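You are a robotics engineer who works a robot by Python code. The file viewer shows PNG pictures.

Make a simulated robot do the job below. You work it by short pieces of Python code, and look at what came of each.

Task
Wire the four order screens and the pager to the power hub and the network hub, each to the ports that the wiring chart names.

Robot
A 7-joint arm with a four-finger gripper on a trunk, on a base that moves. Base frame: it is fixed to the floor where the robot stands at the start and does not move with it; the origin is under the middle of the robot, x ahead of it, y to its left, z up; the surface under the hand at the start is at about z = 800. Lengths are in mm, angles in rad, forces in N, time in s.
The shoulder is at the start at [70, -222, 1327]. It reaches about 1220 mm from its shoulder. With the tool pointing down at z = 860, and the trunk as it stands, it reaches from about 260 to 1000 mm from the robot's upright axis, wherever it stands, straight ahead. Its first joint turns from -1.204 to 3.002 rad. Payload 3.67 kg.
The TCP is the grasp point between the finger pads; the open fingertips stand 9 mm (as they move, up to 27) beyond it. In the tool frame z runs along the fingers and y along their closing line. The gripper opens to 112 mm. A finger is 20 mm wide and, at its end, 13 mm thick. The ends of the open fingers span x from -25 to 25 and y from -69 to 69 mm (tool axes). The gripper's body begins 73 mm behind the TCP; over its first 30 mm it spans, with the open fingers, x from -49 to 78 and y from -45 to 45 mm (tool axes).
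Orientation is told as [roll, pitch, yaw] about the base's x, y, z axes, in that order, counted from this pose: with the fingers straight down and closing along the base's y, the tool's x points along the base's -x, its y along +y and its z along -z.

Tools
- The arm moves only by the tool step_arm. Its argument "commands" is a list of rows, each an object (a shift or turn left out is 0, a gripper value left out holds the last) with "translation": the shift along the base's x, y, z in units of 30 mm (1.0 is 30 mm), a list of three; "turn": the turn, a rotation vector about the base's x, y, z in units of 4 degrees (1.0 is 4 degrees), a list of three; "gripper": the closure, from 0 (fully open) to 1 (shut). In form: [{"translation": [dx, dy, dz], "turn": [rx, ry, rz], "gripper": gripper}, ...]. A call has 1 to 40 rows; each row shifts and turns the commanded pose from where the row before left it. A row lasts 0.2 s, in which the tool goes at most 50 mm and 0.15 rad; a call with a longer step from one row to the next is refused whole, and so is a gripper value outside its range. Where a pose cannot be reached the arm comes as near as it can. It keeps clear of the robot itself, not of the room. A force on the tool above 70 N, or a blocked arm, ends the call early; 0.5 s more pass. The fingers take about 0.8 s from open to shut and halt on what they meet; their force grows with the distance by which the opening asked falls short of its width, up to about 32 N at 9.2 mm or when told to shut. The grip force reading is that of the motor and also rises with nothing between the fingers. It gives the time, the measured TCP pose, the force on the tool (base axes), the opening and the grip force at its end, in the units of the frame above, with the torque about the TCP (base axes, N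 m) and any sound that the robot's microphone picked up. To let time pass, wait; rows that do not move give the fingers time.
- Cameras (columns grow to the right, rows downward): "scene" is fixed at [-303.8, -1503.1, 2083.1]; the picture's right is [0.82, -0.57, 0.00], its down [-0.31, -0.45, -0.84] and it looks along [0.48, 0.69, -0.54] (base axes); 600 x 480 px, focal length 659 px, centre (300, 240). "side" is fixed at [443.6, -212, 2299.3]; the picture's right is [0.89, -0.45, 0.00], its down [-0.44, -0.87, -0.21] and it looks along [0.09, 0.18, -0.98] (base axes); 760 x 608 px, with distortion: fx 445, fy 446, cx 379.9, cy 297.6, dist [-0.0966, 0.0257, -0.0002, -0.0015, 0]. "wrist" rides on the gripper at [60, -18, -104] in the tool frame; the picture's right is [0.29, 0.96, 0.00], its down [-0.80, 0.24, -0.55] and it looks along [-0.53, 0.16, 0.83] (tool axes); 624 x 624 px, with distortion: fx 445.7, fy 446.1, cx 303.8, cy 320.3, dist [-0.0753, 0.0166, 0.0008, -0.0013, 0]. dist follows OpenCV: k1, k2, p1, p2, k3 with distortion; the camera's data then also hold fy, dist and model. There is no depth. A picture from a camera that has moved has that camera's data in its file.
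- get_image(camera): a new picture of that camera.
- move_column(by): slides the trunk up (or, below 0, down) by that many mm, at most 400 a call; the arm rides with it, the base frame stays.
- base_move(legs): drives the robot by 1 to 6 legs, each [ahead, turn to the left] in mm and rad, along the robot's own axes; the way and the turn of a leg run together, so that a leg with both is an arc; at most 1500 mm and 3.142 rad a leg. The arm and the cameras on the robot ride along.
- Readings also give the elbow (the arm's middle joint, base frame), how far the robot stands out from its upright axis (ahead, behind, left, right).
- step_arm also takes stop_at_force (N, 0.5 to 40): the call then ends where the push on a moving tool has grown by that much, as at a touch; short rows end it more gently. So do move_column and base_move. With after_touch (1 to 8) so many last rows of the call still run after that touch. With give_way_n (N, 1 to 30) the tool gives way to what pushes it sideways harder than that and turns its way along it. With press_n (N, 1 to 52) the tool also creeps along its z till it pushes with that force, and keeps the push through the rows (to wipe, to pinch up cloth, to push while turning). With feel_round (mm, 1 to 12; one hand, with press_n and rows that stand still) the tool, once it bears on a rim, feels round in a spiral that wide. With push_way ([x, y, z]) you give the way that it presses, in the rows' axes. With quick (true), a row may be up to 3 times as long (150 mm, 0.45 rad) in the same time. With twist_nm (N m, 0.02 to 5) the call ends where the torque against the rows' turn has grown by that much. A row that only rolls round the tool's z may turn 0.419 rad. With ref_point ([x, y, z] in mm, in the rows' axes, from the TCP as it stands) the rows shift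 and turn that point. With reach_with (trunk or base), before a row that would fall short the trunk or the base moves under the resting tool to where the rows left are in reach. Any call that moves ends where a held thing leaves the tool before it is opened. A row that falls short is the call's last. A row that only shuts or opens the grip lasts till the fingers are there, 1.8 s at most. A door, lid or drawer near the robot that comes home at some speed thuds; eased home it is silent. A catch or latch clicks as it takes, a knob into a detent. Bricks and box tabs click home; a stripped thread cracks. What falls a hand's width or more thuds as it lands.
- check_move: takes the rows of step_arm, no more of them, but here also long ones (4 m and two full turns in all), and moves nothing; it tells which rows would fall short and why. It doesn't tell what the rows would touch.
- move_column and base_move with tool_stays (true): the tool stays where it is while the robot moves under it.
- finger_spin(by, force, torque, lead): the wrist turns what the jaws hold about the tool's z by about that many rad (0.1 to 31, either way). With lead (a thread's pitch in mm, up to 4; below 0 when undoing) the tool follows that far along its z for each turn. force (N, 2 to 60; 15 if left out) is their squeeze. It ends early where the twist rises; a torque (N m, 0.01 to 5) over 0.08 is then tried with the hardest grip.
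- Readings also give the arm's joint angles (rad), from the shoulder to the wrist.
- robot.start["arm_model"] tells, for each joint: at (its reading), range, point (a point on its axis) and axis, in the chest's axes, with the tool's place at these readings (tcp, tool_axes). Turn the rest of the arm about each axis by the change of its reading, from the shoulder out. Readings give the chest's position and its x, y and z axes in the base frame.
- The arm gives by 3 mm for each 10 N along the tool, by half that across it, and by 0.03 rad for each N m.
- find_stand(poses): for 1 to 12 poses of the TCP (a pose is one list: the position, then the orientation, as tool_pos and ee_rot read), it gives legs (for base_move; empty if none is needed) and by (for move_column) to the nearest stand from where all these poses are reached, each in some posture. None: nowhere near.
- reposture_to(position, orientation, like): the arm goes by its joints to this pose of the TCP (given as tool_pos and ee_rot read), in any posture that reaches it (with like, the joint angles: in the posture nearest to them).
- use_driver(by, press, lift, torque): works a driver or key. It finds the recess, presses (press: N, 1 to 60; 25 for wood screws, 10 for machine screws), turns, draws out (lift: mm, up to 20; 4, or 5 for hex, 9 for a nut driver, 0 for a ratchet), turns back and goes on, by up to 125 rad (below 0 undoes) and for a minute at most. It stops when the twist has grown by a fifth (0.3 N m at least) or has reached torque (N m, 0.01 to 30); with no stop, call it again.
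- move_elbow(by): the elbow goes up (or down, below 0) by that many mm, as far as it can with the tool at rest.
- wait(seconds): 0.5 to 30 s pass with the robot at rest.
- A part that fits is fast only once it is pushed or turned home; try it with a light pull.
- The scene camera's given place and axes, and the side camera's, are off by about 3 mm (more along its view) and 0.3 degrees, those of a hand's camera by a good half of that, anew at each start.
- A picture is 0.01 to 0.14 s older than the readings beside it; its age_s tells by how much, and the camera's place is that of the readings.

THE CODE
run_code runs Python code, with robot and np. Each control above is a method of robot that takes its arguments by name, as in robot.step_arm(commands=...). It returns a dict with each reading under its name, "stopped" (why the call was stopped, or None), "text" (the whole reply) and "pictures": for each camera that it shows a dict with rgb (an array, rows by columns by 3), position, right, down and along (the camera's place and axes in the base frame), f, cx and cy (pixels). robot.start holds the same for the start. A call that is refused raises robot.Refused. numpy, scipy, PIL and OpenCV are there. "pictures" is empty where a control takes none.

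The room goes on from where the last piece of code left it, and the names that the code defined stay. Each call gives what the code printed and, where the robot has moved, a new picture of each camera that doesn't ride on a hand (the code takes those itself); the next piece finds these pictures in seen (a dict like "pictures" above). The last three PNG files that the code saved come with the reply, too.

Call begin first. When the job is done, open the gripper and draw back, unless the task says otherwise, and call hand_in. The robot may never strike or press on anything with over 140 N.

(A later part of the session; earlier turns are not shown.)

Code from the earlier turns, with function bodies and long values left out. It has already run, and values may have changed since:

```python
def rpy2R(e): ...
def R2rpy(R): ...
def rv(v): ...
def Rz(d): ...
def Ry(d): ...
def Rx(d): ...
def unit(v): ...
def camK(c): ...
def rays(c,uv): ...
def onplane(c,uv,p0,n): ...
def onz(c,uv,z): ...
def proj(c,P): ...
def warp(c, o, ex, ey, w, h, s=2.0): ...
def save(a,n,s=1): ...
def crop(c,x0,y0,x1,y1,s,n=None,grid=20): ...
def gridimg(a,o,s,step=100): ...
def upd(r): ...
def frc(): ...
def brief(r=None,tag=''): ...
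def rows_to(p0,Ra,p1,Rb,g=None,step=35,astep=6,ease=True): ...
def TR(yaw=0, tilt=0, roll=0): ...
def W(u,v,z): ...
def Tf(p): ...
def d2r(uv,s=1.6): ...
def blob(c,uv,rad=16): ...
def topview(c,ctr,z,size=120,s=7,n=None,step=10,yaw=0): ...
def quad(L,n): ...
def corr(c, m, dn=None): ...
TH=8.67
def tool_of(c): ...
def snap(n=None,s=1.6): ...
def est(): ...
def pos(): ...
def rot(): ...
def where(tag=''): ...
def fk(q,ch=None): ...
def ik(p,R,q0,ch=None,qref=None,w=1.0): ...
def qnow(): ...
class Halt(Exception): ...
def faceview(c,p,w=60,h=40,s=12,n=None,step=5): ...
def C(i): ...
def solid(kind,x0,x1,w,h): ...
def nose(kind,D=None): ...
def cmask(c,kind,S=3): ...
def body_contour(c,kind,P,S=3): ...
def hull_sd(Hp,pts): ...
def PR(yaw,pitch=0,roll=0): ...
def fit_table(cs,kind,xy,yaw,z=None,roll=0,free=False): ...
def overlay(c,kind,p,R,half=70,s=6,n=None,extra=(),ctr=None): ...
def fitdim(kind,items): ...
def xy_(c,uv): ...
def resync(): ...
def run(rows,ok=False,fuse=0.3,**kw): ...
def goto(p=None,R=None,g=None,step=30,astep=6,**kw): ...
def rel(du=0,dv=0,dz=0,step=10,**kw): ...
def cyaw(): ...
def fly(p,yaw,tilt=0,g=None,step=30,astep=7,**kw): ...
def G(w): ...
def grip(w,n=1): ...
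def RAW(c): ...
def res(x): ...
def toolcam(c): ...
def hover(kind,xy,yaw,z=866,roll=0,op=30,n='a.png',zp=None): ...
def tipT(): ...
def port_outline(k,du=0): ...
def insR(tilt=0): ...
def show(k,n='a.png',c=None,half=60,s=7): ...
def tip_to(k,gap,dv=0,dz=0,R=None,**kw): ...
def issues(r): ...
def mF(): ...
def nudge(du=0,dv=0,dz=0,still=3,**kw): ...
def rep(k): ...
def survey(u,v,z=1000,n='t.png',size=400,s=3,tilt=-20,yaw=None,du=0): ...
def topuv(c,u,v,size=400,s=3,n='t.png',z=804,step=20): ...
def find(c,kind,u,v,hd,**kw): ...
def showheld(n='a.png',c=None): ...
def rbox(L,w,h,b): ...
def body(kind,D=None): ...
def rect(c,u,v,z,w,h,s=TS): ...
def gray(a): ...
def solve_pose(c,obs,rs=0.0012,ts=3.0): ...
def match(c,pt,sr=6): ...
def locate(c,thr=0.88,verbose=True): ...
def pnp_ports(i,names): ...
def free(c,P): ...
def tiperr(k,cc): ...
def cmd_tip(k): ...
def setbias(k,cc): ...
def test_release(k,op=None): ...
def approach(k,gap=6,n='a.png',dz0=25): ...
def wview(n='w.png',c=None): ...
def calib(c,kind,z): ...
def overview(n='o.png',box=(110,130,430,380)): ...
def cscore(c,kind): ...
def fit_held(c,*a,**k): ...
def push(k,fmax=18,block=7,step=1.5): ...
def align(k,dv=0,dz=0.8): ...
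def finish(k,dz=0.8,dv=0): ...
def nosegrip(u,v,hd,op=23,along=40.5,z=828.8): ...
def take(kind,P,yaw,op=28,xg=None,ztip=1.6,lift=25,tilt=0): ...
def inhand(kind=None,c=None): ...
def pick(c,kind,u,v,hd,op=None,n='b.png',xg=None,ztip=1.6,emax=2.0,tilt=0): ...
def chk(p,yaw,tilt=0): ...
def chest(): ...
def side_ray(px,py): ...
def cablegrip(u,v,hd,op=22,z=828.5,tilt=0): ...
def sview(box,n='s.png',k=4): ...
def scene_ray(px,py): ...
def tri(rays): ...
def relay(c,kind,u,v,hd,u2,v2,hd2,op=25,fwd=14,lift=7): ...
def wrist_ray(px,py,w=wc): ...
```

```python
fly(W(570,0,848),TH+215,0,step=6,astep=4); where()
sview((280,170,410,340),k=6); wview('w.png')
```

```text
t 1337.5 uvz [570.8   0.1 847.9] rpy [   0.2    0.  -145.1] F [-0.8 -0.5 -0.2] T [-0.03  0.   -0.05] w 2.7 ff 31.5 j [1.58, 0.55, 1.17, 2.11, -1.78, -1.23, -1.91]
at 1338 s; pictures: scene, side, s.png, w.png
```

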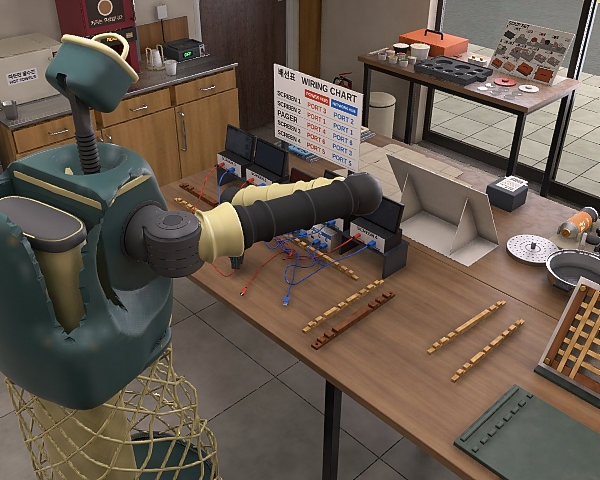

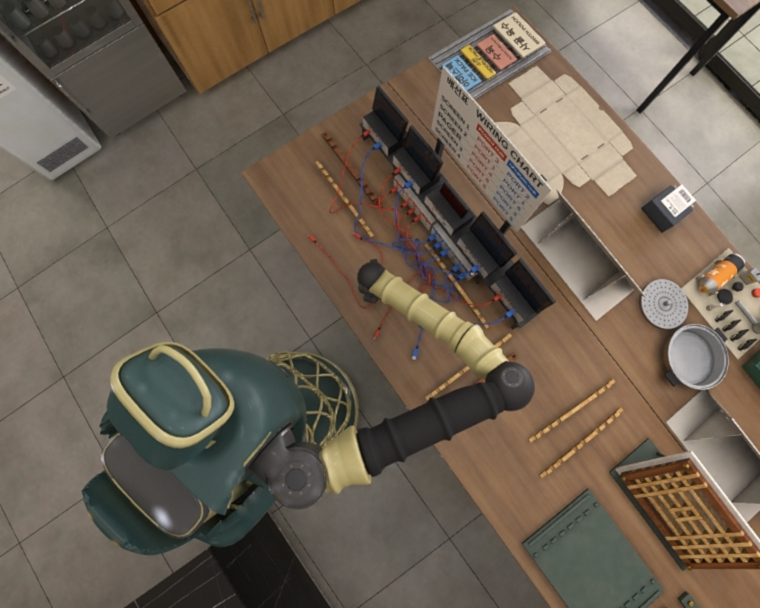

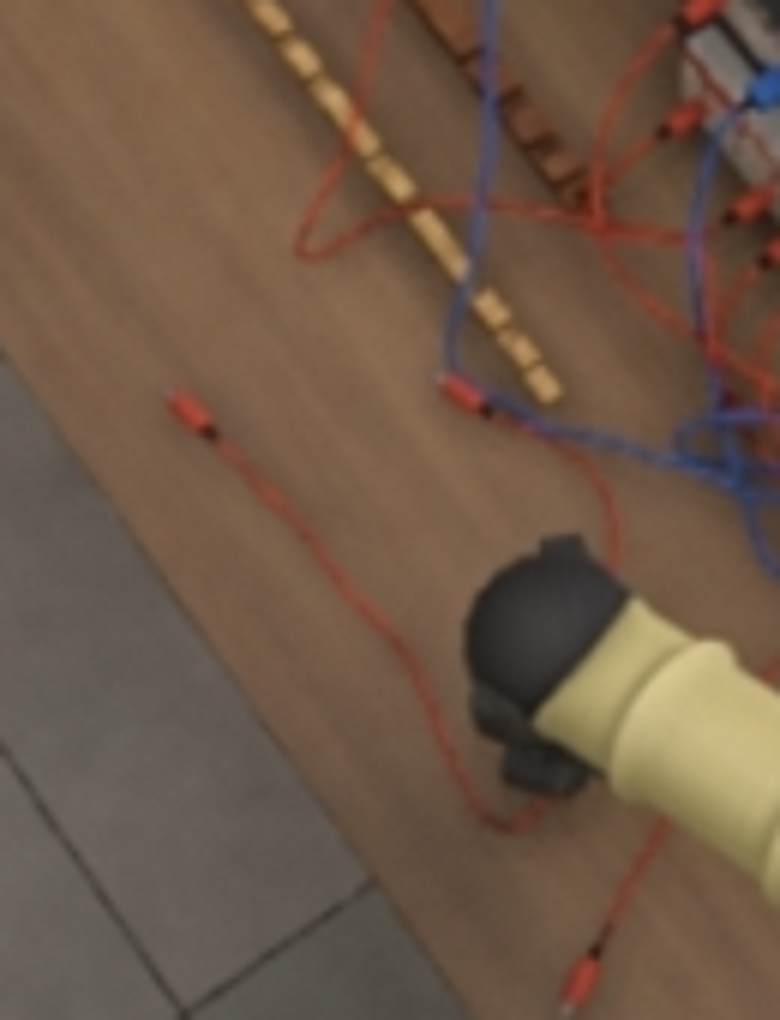

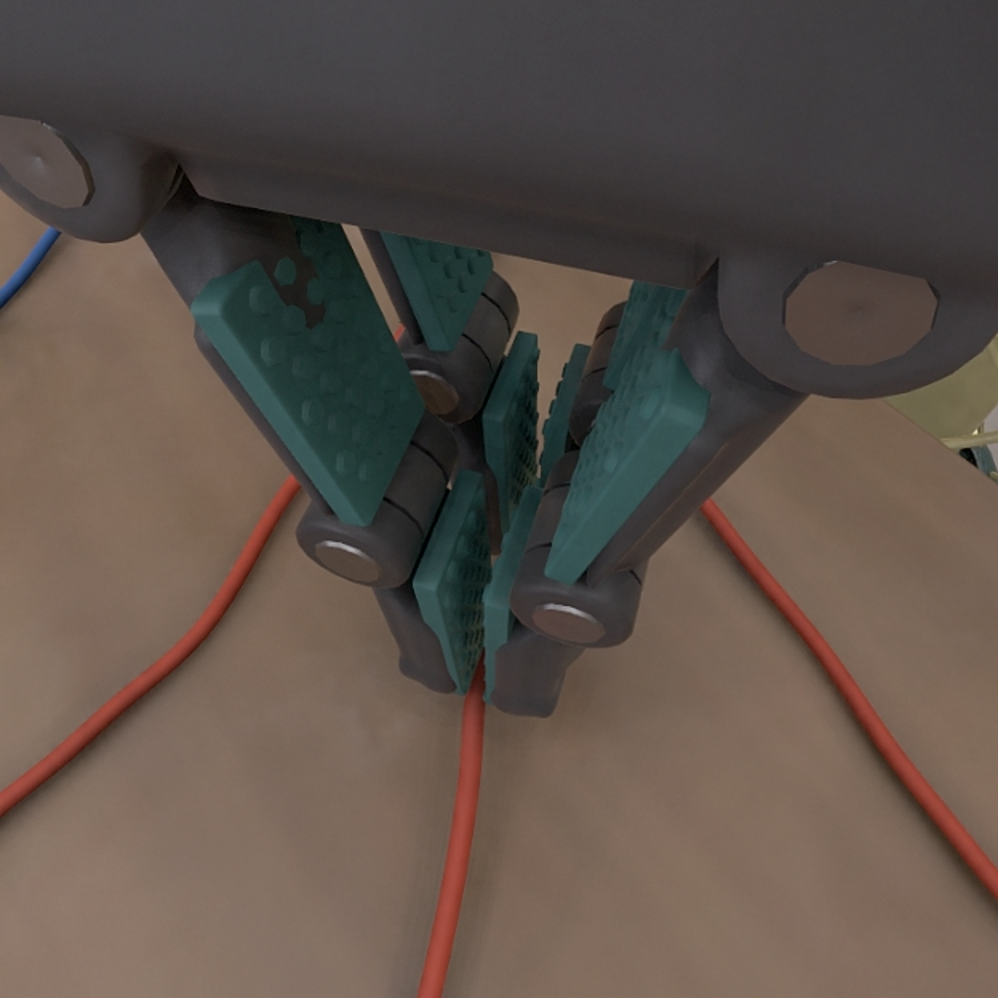

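```python
fly(W(596,-28,850),TH+258,0,step=5,astep=3); where()
sview((280,170,410,340),k=6)
```

```text
t 1341.9 uvz [596.1 -28.1 849.8] rpy [   0.     0.2 -101.9] F [-0.2 -0.1 -0.1] T [-0.01 -0.01  0.  ] w 2.7 ff 32.5 j [1.64, 0.6, 1.11, 2.1, -1.75, -1.18, -2.73]
at 1342 s; pictures: scene, side, s.png
```

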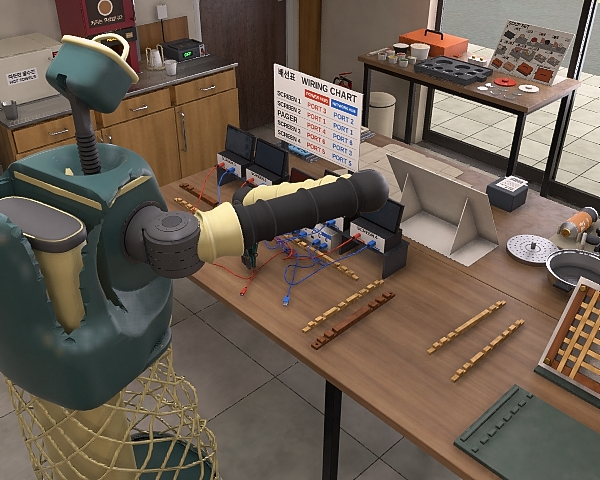

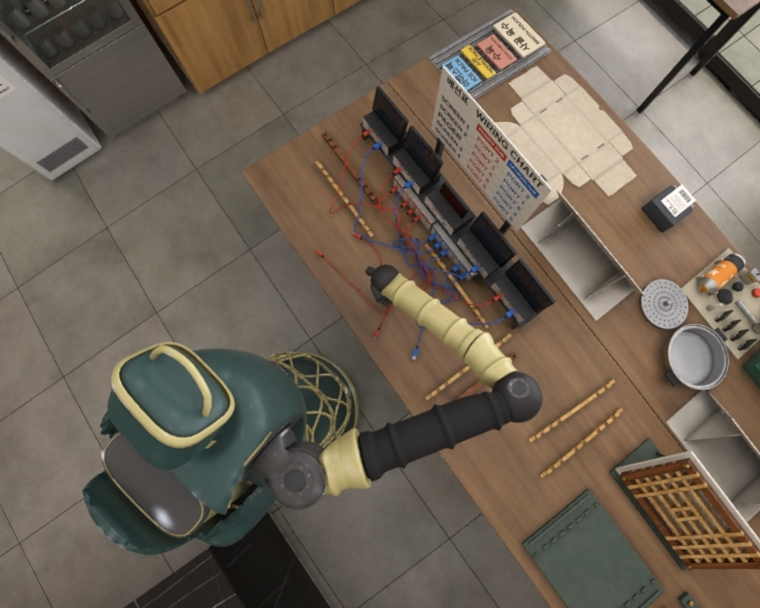

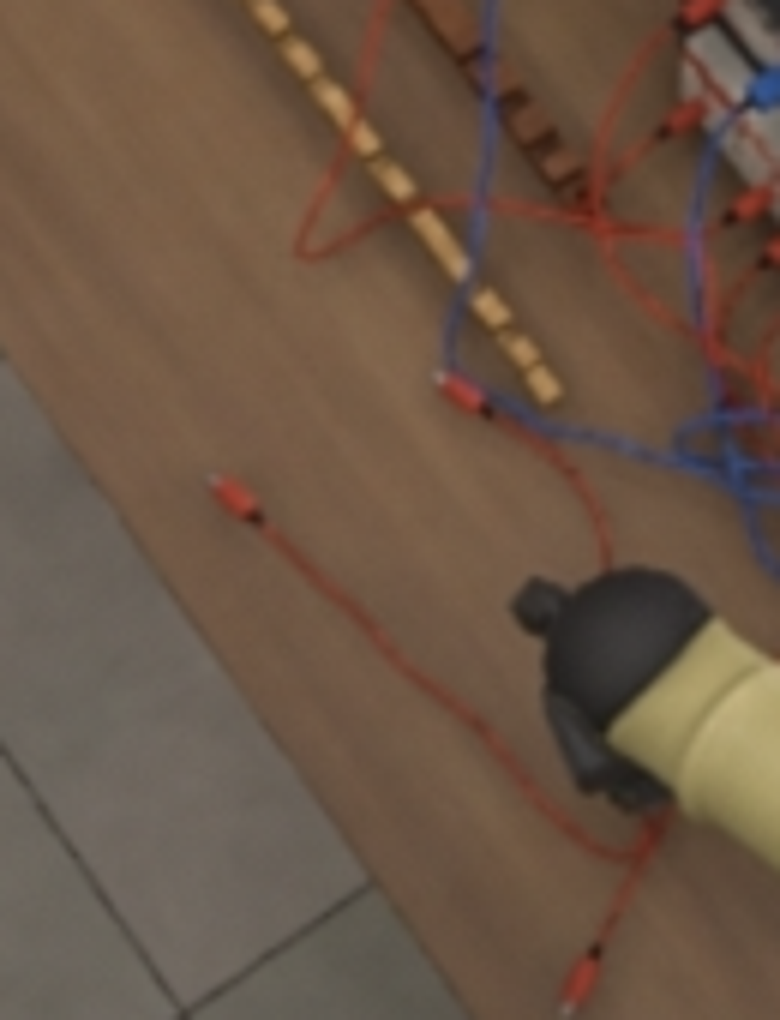

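```python
fly(W(612,-82,852),TH+258,0,step=5,astep=3); where()
sview((280,170,410,340),k=6)
wview('w.png')
```

```text
t 1345.1 uvz [614.  -81.3 850.9] rpy [  -0.2    0.3 -101.9] F [ 0.6  0.2 -0.5] T [ 0.    0.03 -0.02] w 2.7 ff 32.4 j [1.62, 0.71, 1.09, 2.12, -1.78, -1.17, -2.81]
at 1346 s; pictures: scene, side, s.png, w.png
```

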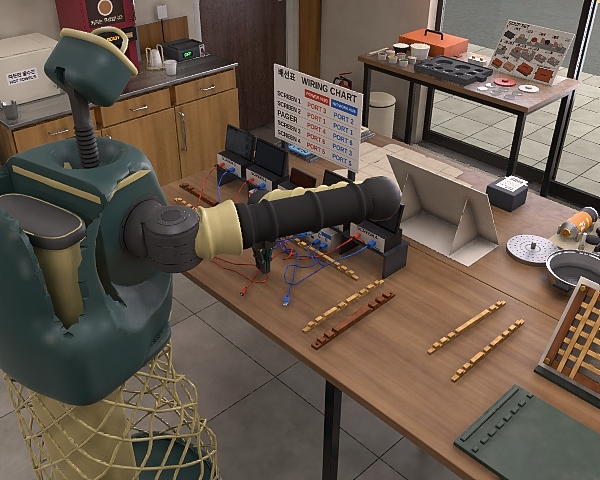

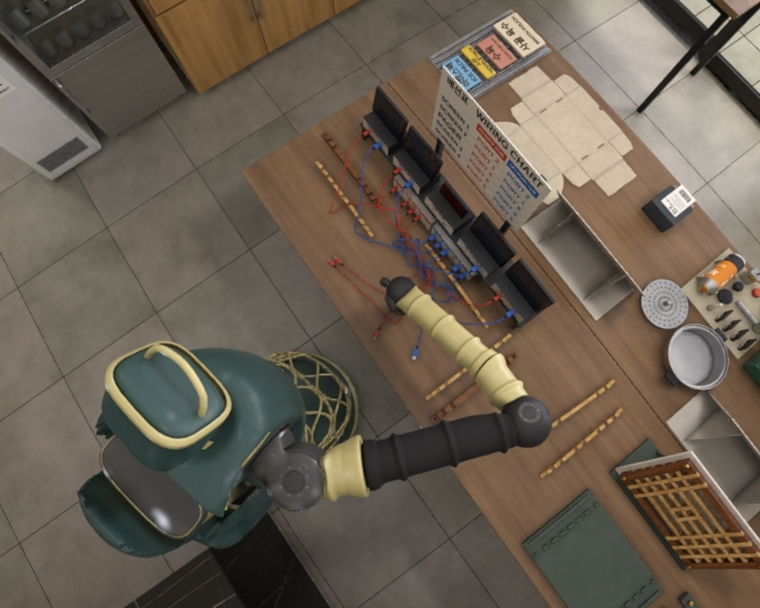

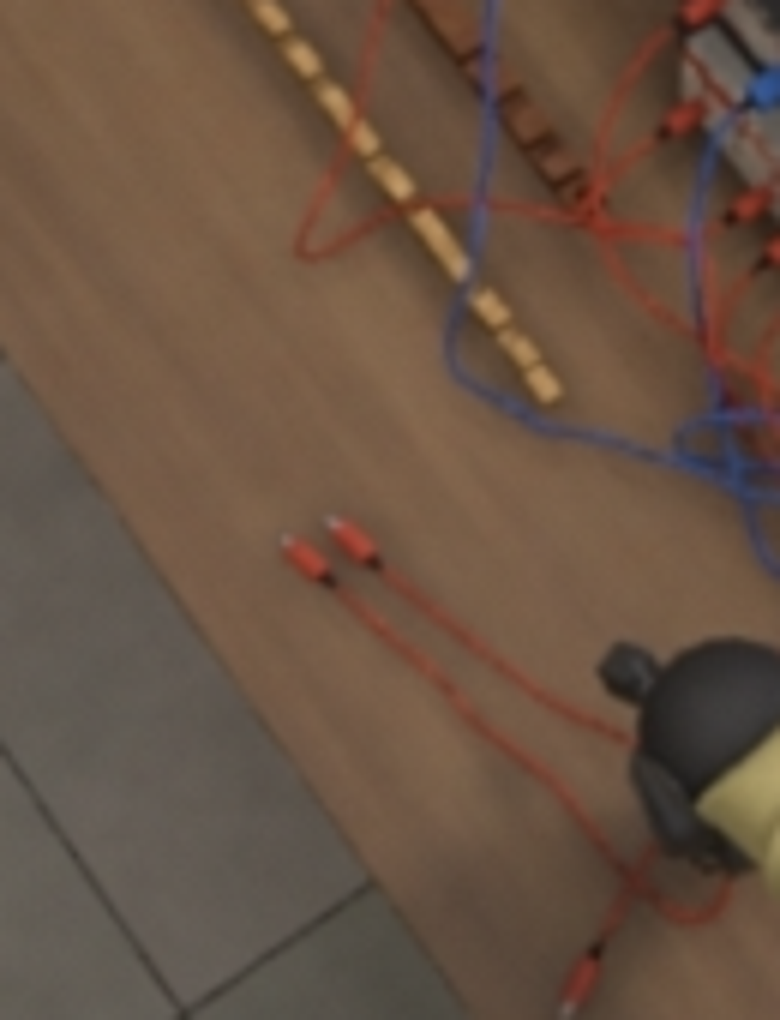

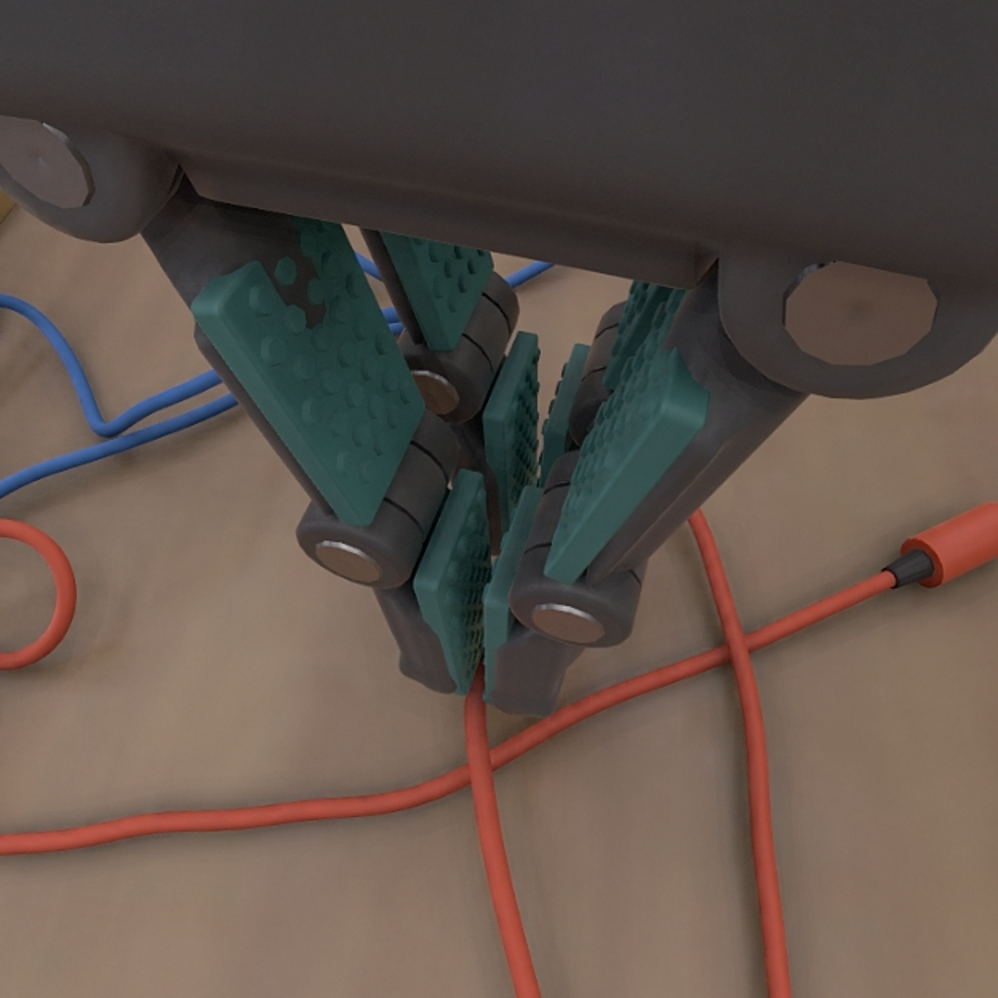

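```python
fly(W(622,-84,838),TH+244,0,step=3,astep=2); where()
upd(robot.wait(seconds=1))
sview((280,170,410,340),k=6)
```

```text
t 1347.8 uvz [621.2 -83.9 839.5] rpy [   0.1   -0.  -116.2] F [0.2 0.7 0.7] T [0.   0.   0.05] w 2.7 ff 31.7 j [1.61, 0.71, 1.09, 2.1, -1.79, -1.17, -2.58]
at 1349 s; pictures: scene, side, s.png
```

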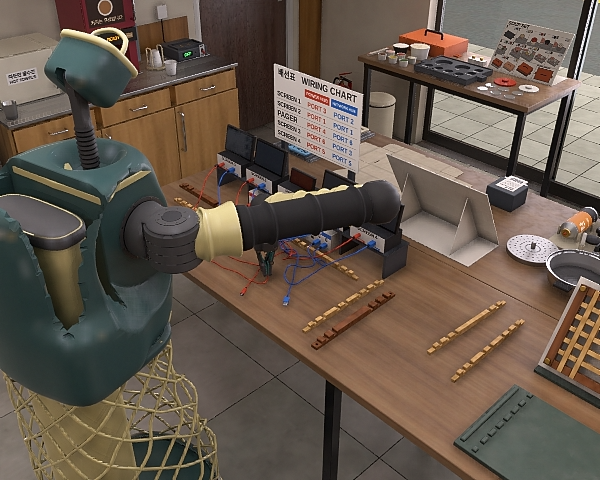

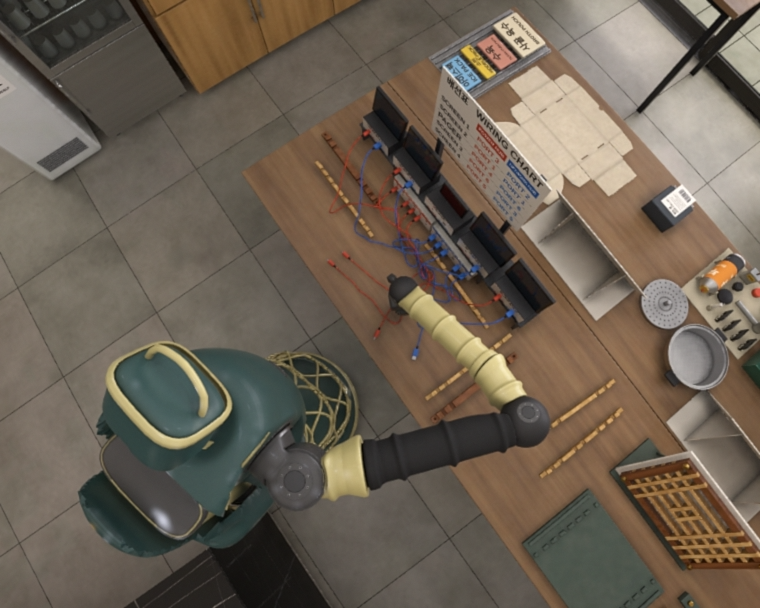

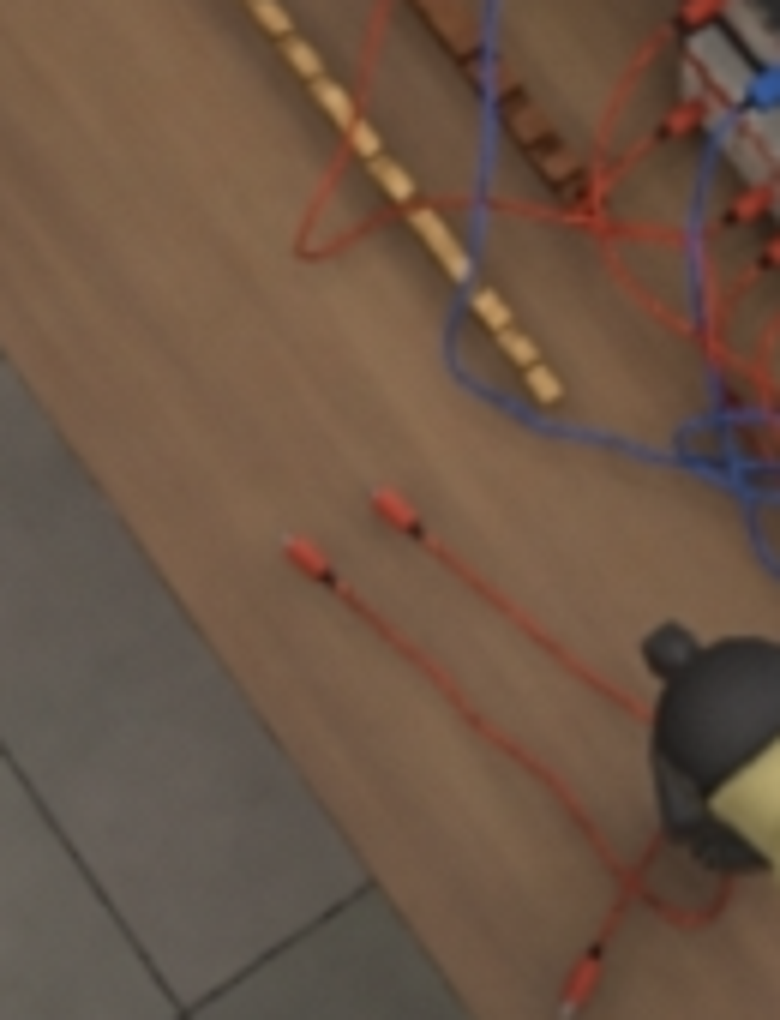

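```python
rel(dz=-5,step=2,stop_at_force=3,ok=True)
grip(14); rel(dz=40,step=8)
fly(W(600,-20,980),TH+150,0,g=G(40))
fly(W(600,80,1040),TH,0,g=G(60))
c=survey(610,70,1060,size=480,s=2.1); wview('w.png'); where()
```

```text
t 1363.0 uvz [ 610.2   70.  1060.8] rpy [ 0.2 19.8  0.1] F [-0.3 -0.1 -0.7] T [-0.03 -0.03  0.02] w 111.5 ff 0.0 j [1.68, 0.49, 1.44, 1.85, -1.15, -1.46, 1.56]
at 1363 s; pictures: scene, side, t.png, w.png
```

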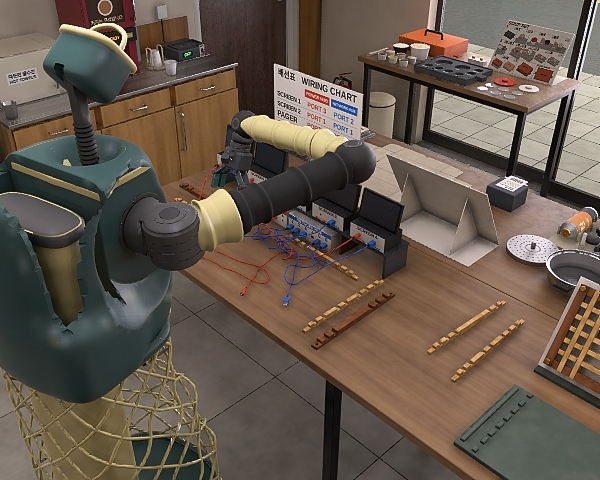

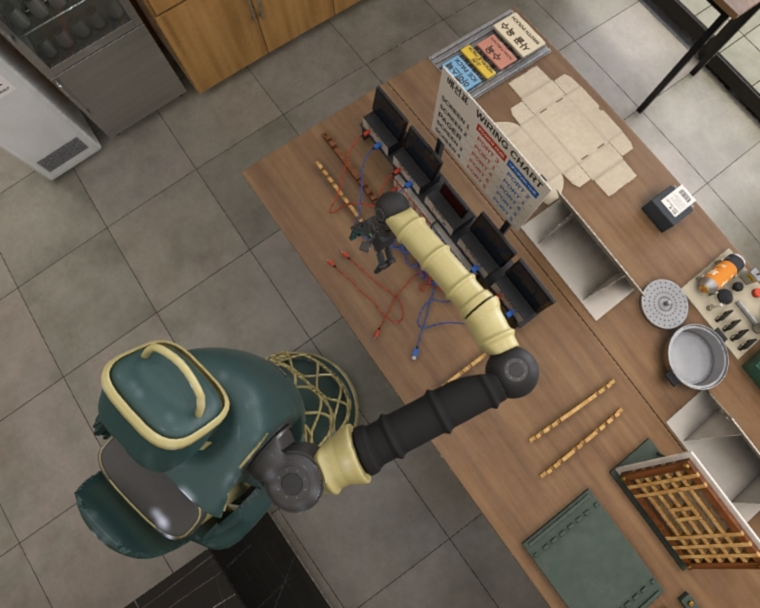

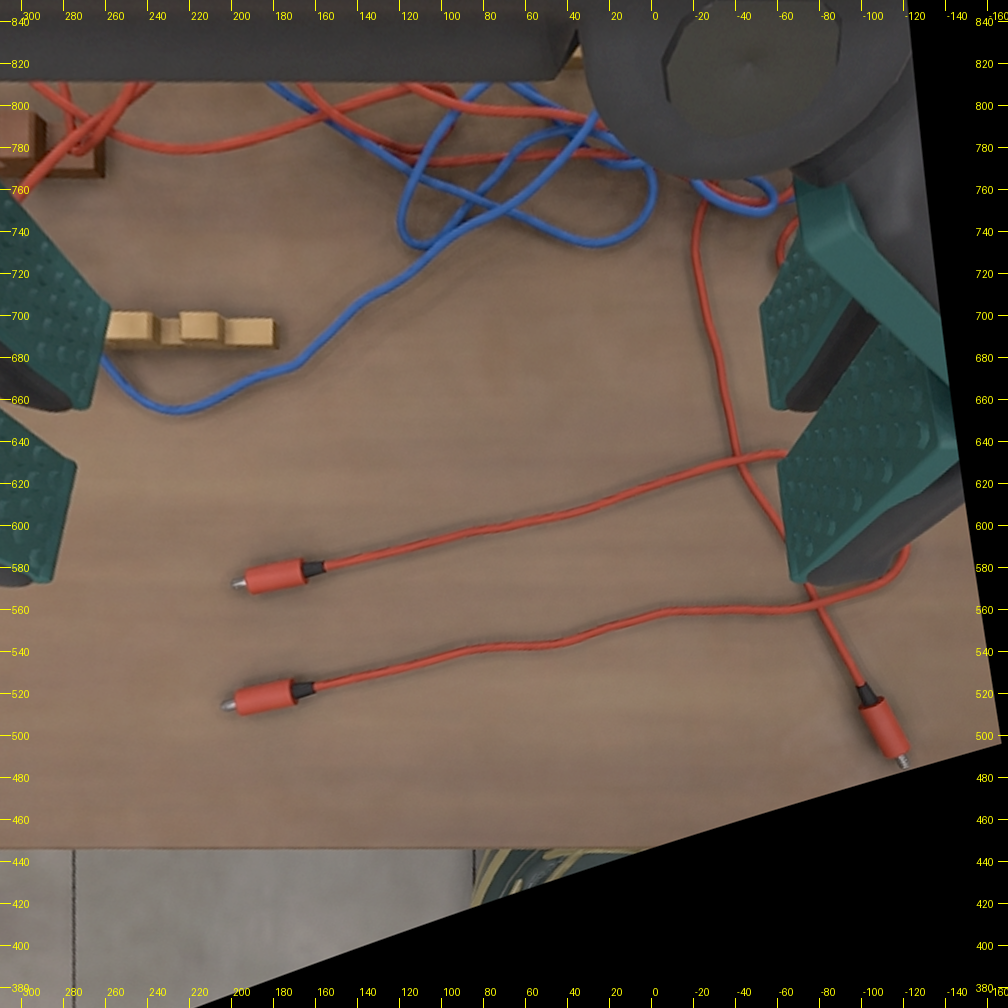

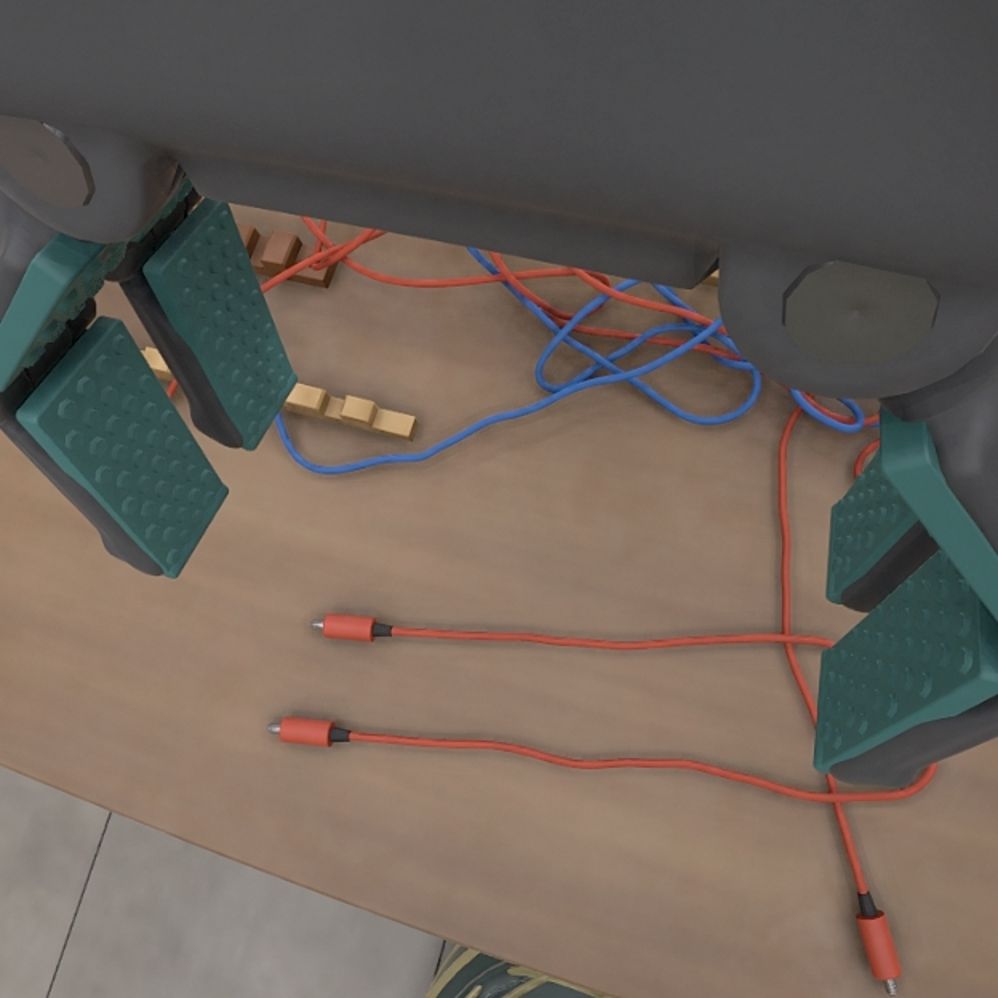

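```python
c8=c
fly(W(540,160,980),TH+80,0,g=G(50))
pick(c8,'r',518,184,100,op=24)
fly(W(560,110,930),TH+85,0,step=12)
fly(W(640,10,1010),TH+55,0,step=12)
sview((300,190,450,370),'s0.png',k=5)
fly(W(730,-60,1010),TH+15,0,step=12)
fly(W(800,-72,970),TH,0,step=12); where()
c=inhand(); showheld('b.png',c); wview('w.png')
```

```text
found uv [518.6 182.7 806. ] heading 102.0 rms 0.32
plug [485.18 259.06 806.  ] yaw 110.4 rms 0.5
shut t 1372.4 uvz [523.9 162.1 828.8] rpy [ -0.2  -0.4 101.9] F [0.6 0.1 0.3] T [ 0.   -0.05  0.  ] w 13.0 ff 32.0 j [1.48, 0.22, 1.23, 1.9, -1.78, -1.25, 0.19] 
held [-23.02   0.43  22.96] yaw,rms [-0.5   0.28] | free pitch 0.3 rms 0.27
 t 1385.0 uvz [799.8 -70.8 971.4] rpy [0.1 0.1 0. ] F [ 0.6 -0.1  0.1] T [-0.03  0.01  0.01] w 13.0 ff 31.7 j [1.67, 0.7, 1.31, 1.75, -1.52, -1.37, 1.28] 
held [-23.31   0.54  22.96] yaw,rms [0.27 0.4 ] | free pitch 2.1 rms 0.38
at 1385 s; pictures: scene, side, s0.png, b.png, w.png
```

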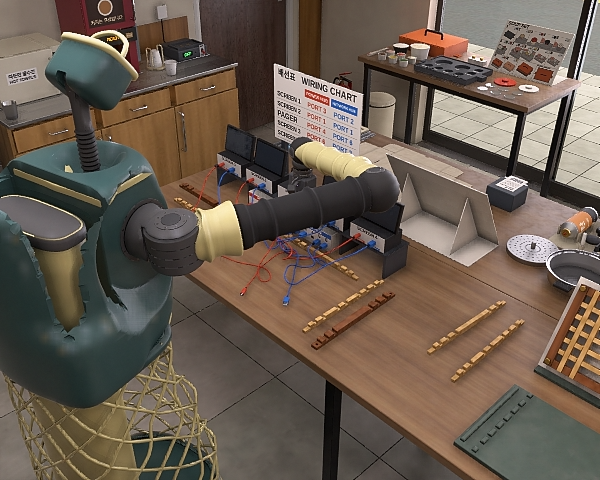

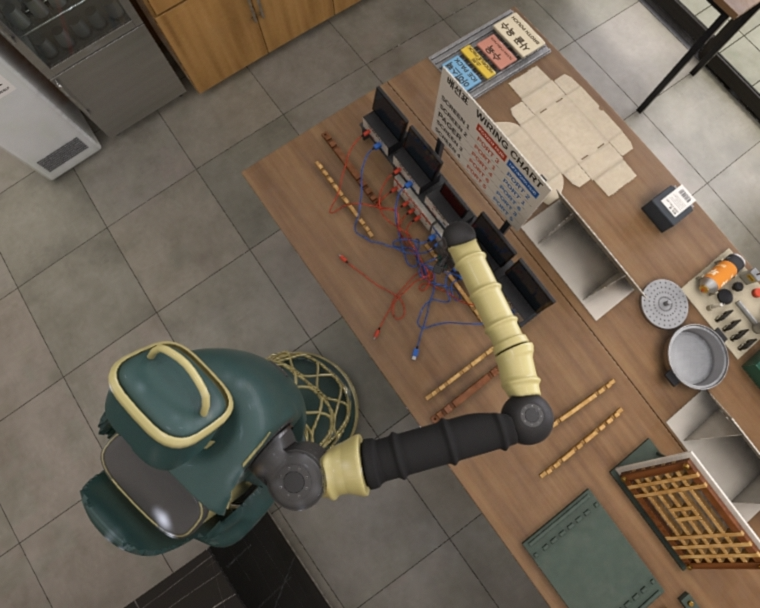

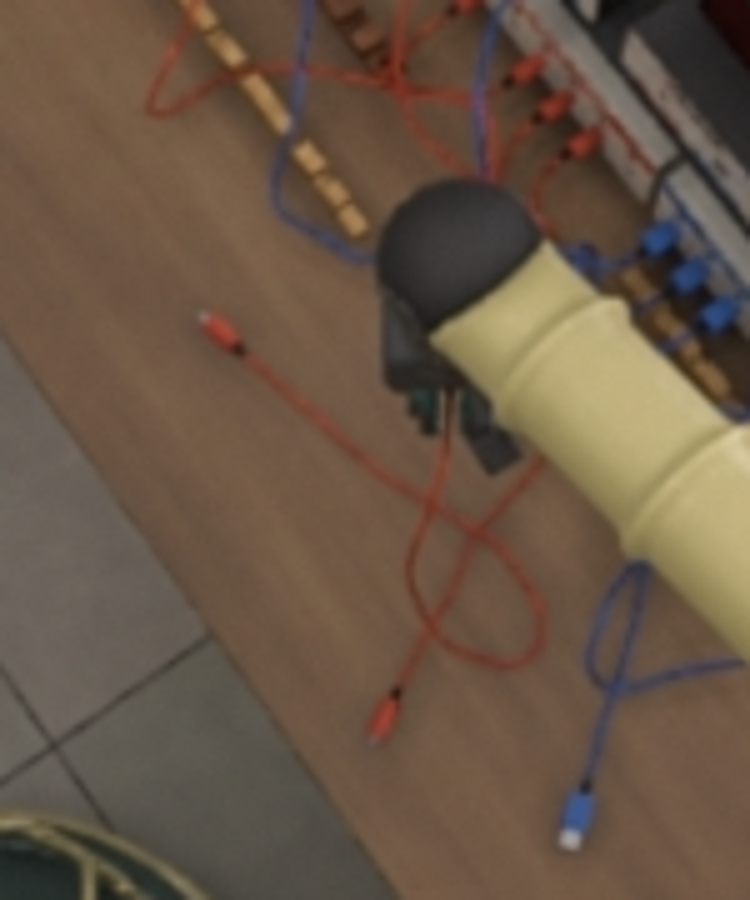

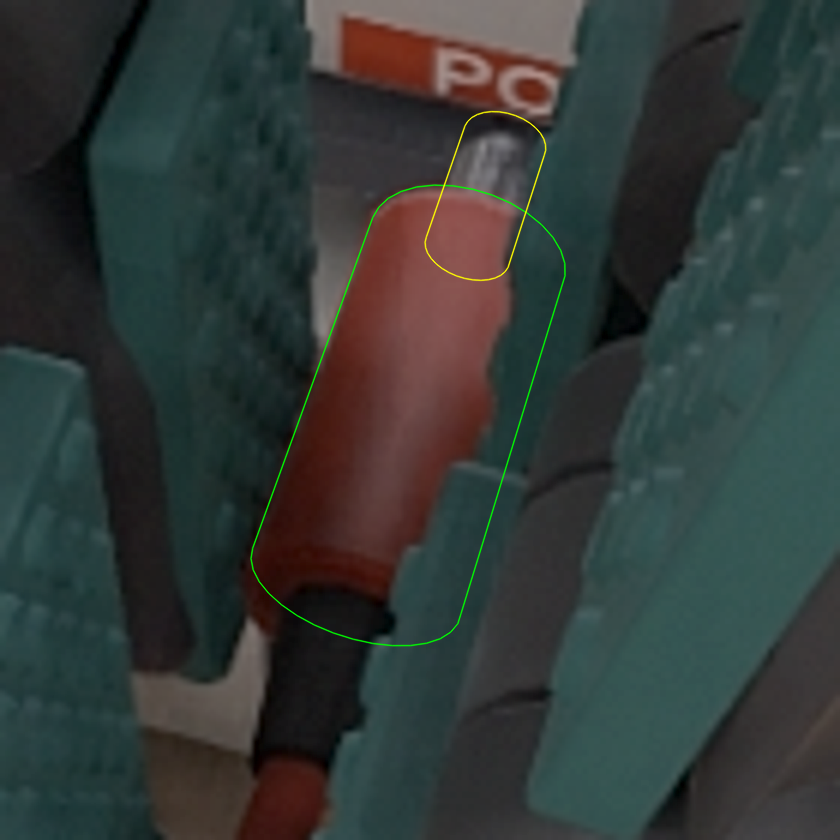

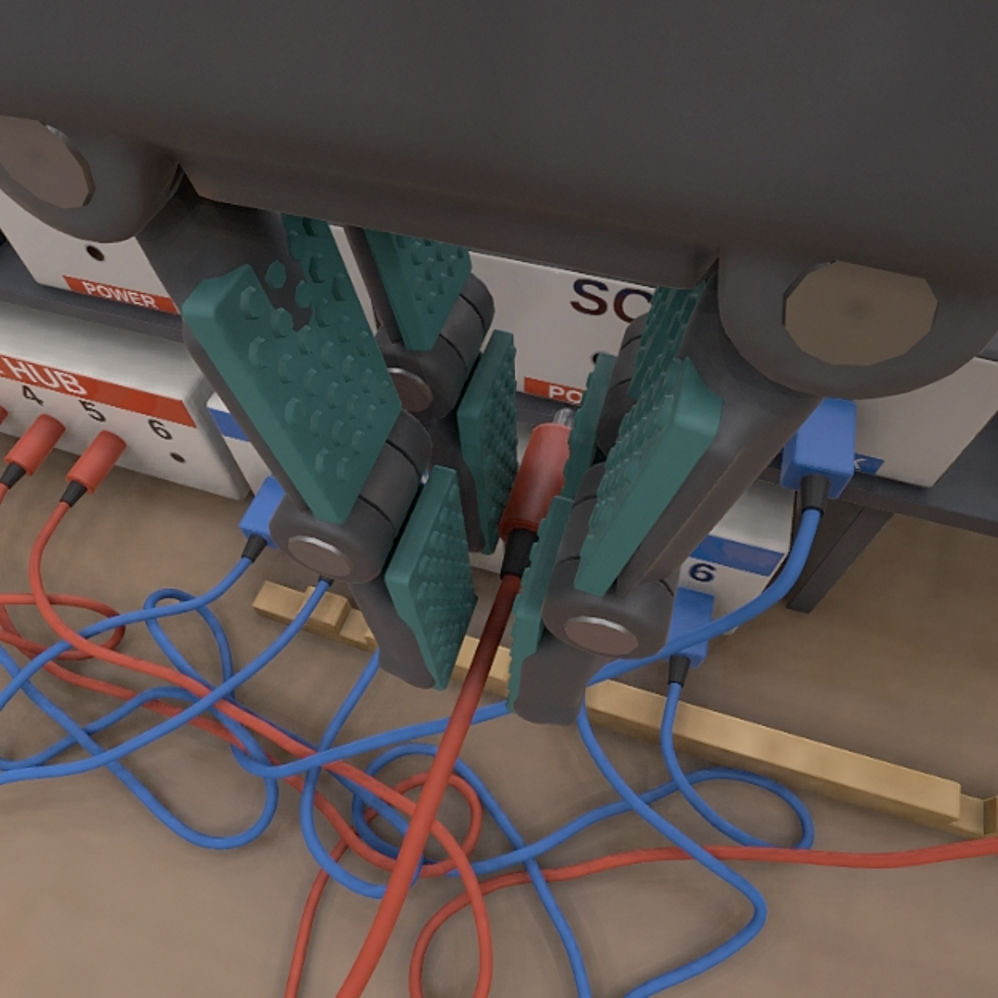

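```python
cc=approach('S3p',dz0=6)
e=tiperr('S3p',cc)
if abs(e[1])<2 and abs(e[2])<2.5:
    finish('S3p',dz=1.0)
    fly(W(770,-70,1010),TH,5,g=G(60))
    c=survey(650,60,1080,size=520,s=2)
```

```text
t 1387.8 uvz [839.4 -73.7 943.6] rpy [0.  0.2 0.1] F [ 0.2 -0.2  0.1] T [-0.01  0.04  0.  ] w 13.0 ff 31.8 j [1.62, 0.66, 1.31, 1.64, -1.55, -1.34, 1.21] 
located by ['N1d', 'N1u', 'P6', 'P6d', 'N6d', 'PGpl0', 'PGn', 'PGnl2', 'PGnl3', 'S3p', 'S3pt0', 'S3nl0', 'S3nt0'] shift [ 1.23  0.64 -0.54] sd [0.2  0.19 0.16] res [0.3 0.3 0.7 0.2 0.2 0.2 0.4 0.3 0.3 0.5 0.3 0.2 0.1]
tip-port (u,v,z) [-5.03 -0.24  0.59] cmd [-5.99 -0.22  0.3 ]
  >> ['heard: snap']
  (off by [-7.04 -0.33  0.59] [-0.01  0.81 -0.12] )
-1.0:(0 -0 -0) 0.1:(-1 -1 1) 1.4:(-2 1 1) 2.2:(-3 1 1) 3.0:(-5 0 1) 3.6:(-7 -0 2) 4.6:(-9 -0 3) 6.2:(-9 -0 1) 8.0:(-8 -0 2)* 9.1:(-9 -1 1) 9.1:(-13 -2 2) 9.0:(-17 1 1) 9.0:(-21 2 1)
pull test F [ 3.4  5.6 -0.2] tip [8.7 0.2 0.9]
released t 1404.3 uvz [837.1 -70.6 975.1] rpy [ 0.3  0.1 -0.2] F [-0.5  0.3 -0.2] T [0.   0.02 0.  ] w 19.6 ff 0.0 j [1.7, 0.67, 1.29, 1.65, -1.48, -1.36, 1.22]
at 1408 s; pictures: scene, side, a.png, t.png
```

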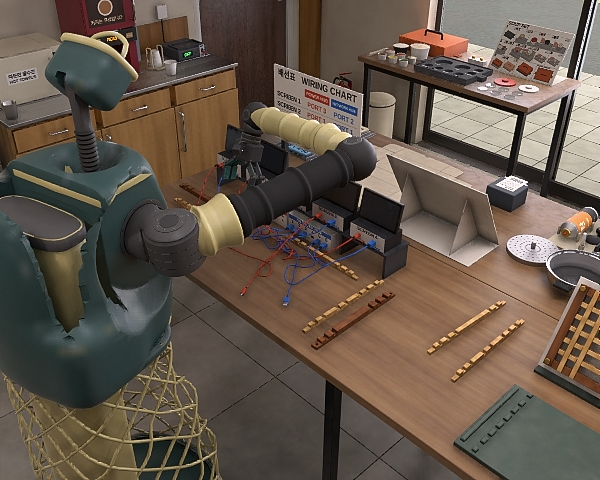

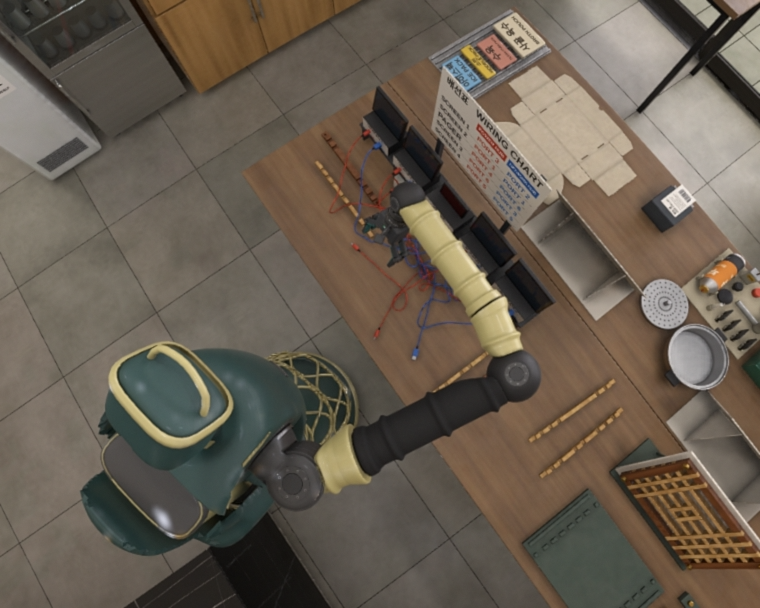

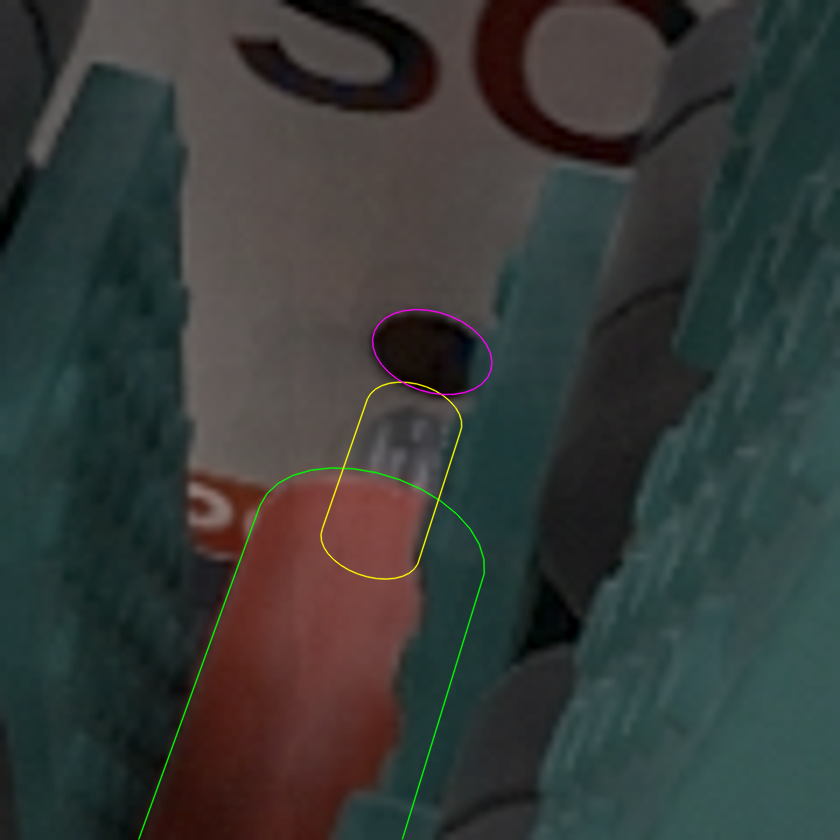

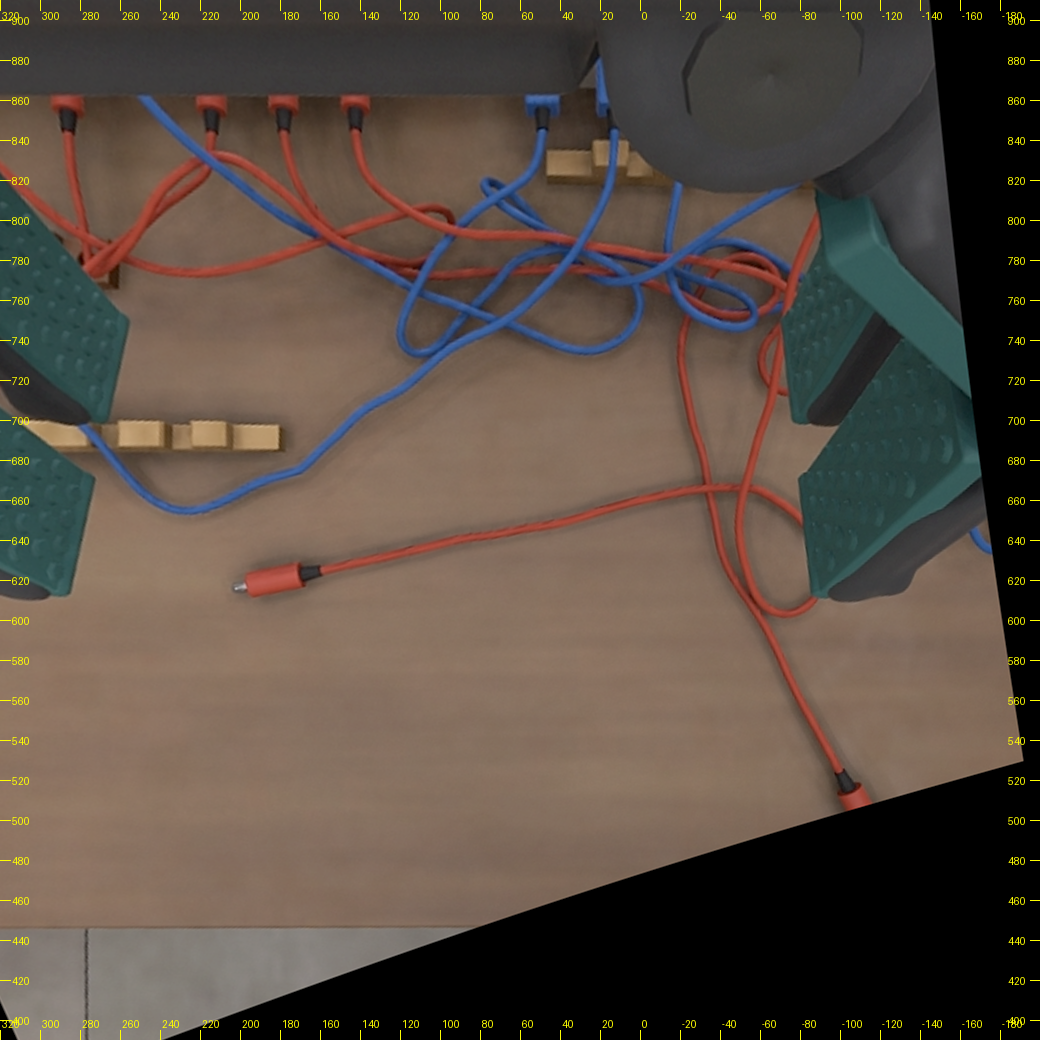

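```python
c8=c
fly(W(630,160,980),TH+80,0,g=G(50))
pick(c8,'r',620,183,101,op=23)
fly(W(660,140,920),TH+70,0,step=12)
fly(W(740,100,940),TH+20,0,step=12)
fly(W(814,103,905),TH,0,step=12); where()
c=inhand(); showheld('b.png',c); wview('w0.png')
cc=approach('P6',dz0=20); wview('w.png')
```

```text
found uv [620.3 181.8 806. ] heading 101.3 rms 0.34
plug [585.56 274.12 806.01] yaw 109.8 rms 0.7
shut t 1417.8 uvz [624.  160.4 829.1] rpy [ -0.    0.1 101. ] F [-0.2  0.4  0.7] T [-0.03 -0.02  0.03] w 12.2 ff 31.4 j [1.51, 0.26, 1.24, 1.73, -1.69, -1.24, -0.01] 
held [-22.48   0.57  22.72] yaw,rms [0.52 0.41] | free pitch 3.7 rms 0.33
 t 1425.8 uvz [813.  103.4 905. ] rpy [-0.2 -0.1  0.1] F [ 0.4 -0.3 -0.4] T [0.   0.03 0.02] w 12.8 ff 31.6 j [1.62, 0.35, 1.28, 1.46, -1.5, -1.31, 1.34] 
held [-29.19   6.62  22.7 ] yaw,rms [0.21 6.36] | free pitch 9.5 rms 1.07
(fit not used)
 t 1429.1 uvz [820.3 102.6 848.9] rpy [0.1 0.4 0.1] F [-0.6 -1.3  0.9] T [0.06 0.02 0.  ] w 12.8 ff 31.7 j [1.57, 0.33, 1.23, 1.41, -1.51, -1.24, 1.31] 
located by ['P2', 'P6', 'P6d'] shift [ 0.82 -0.4   0.51] sd [0.29 0.24 0.3 ] res [0.1 0.6 0.5]
tip-port (u,v,z) [-5.24 -0.21  0.2 ] cmd [-6.    0.07 -0.07]
at 1429 s; pictures: scene, side, w0.png, a.png, w.png
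```

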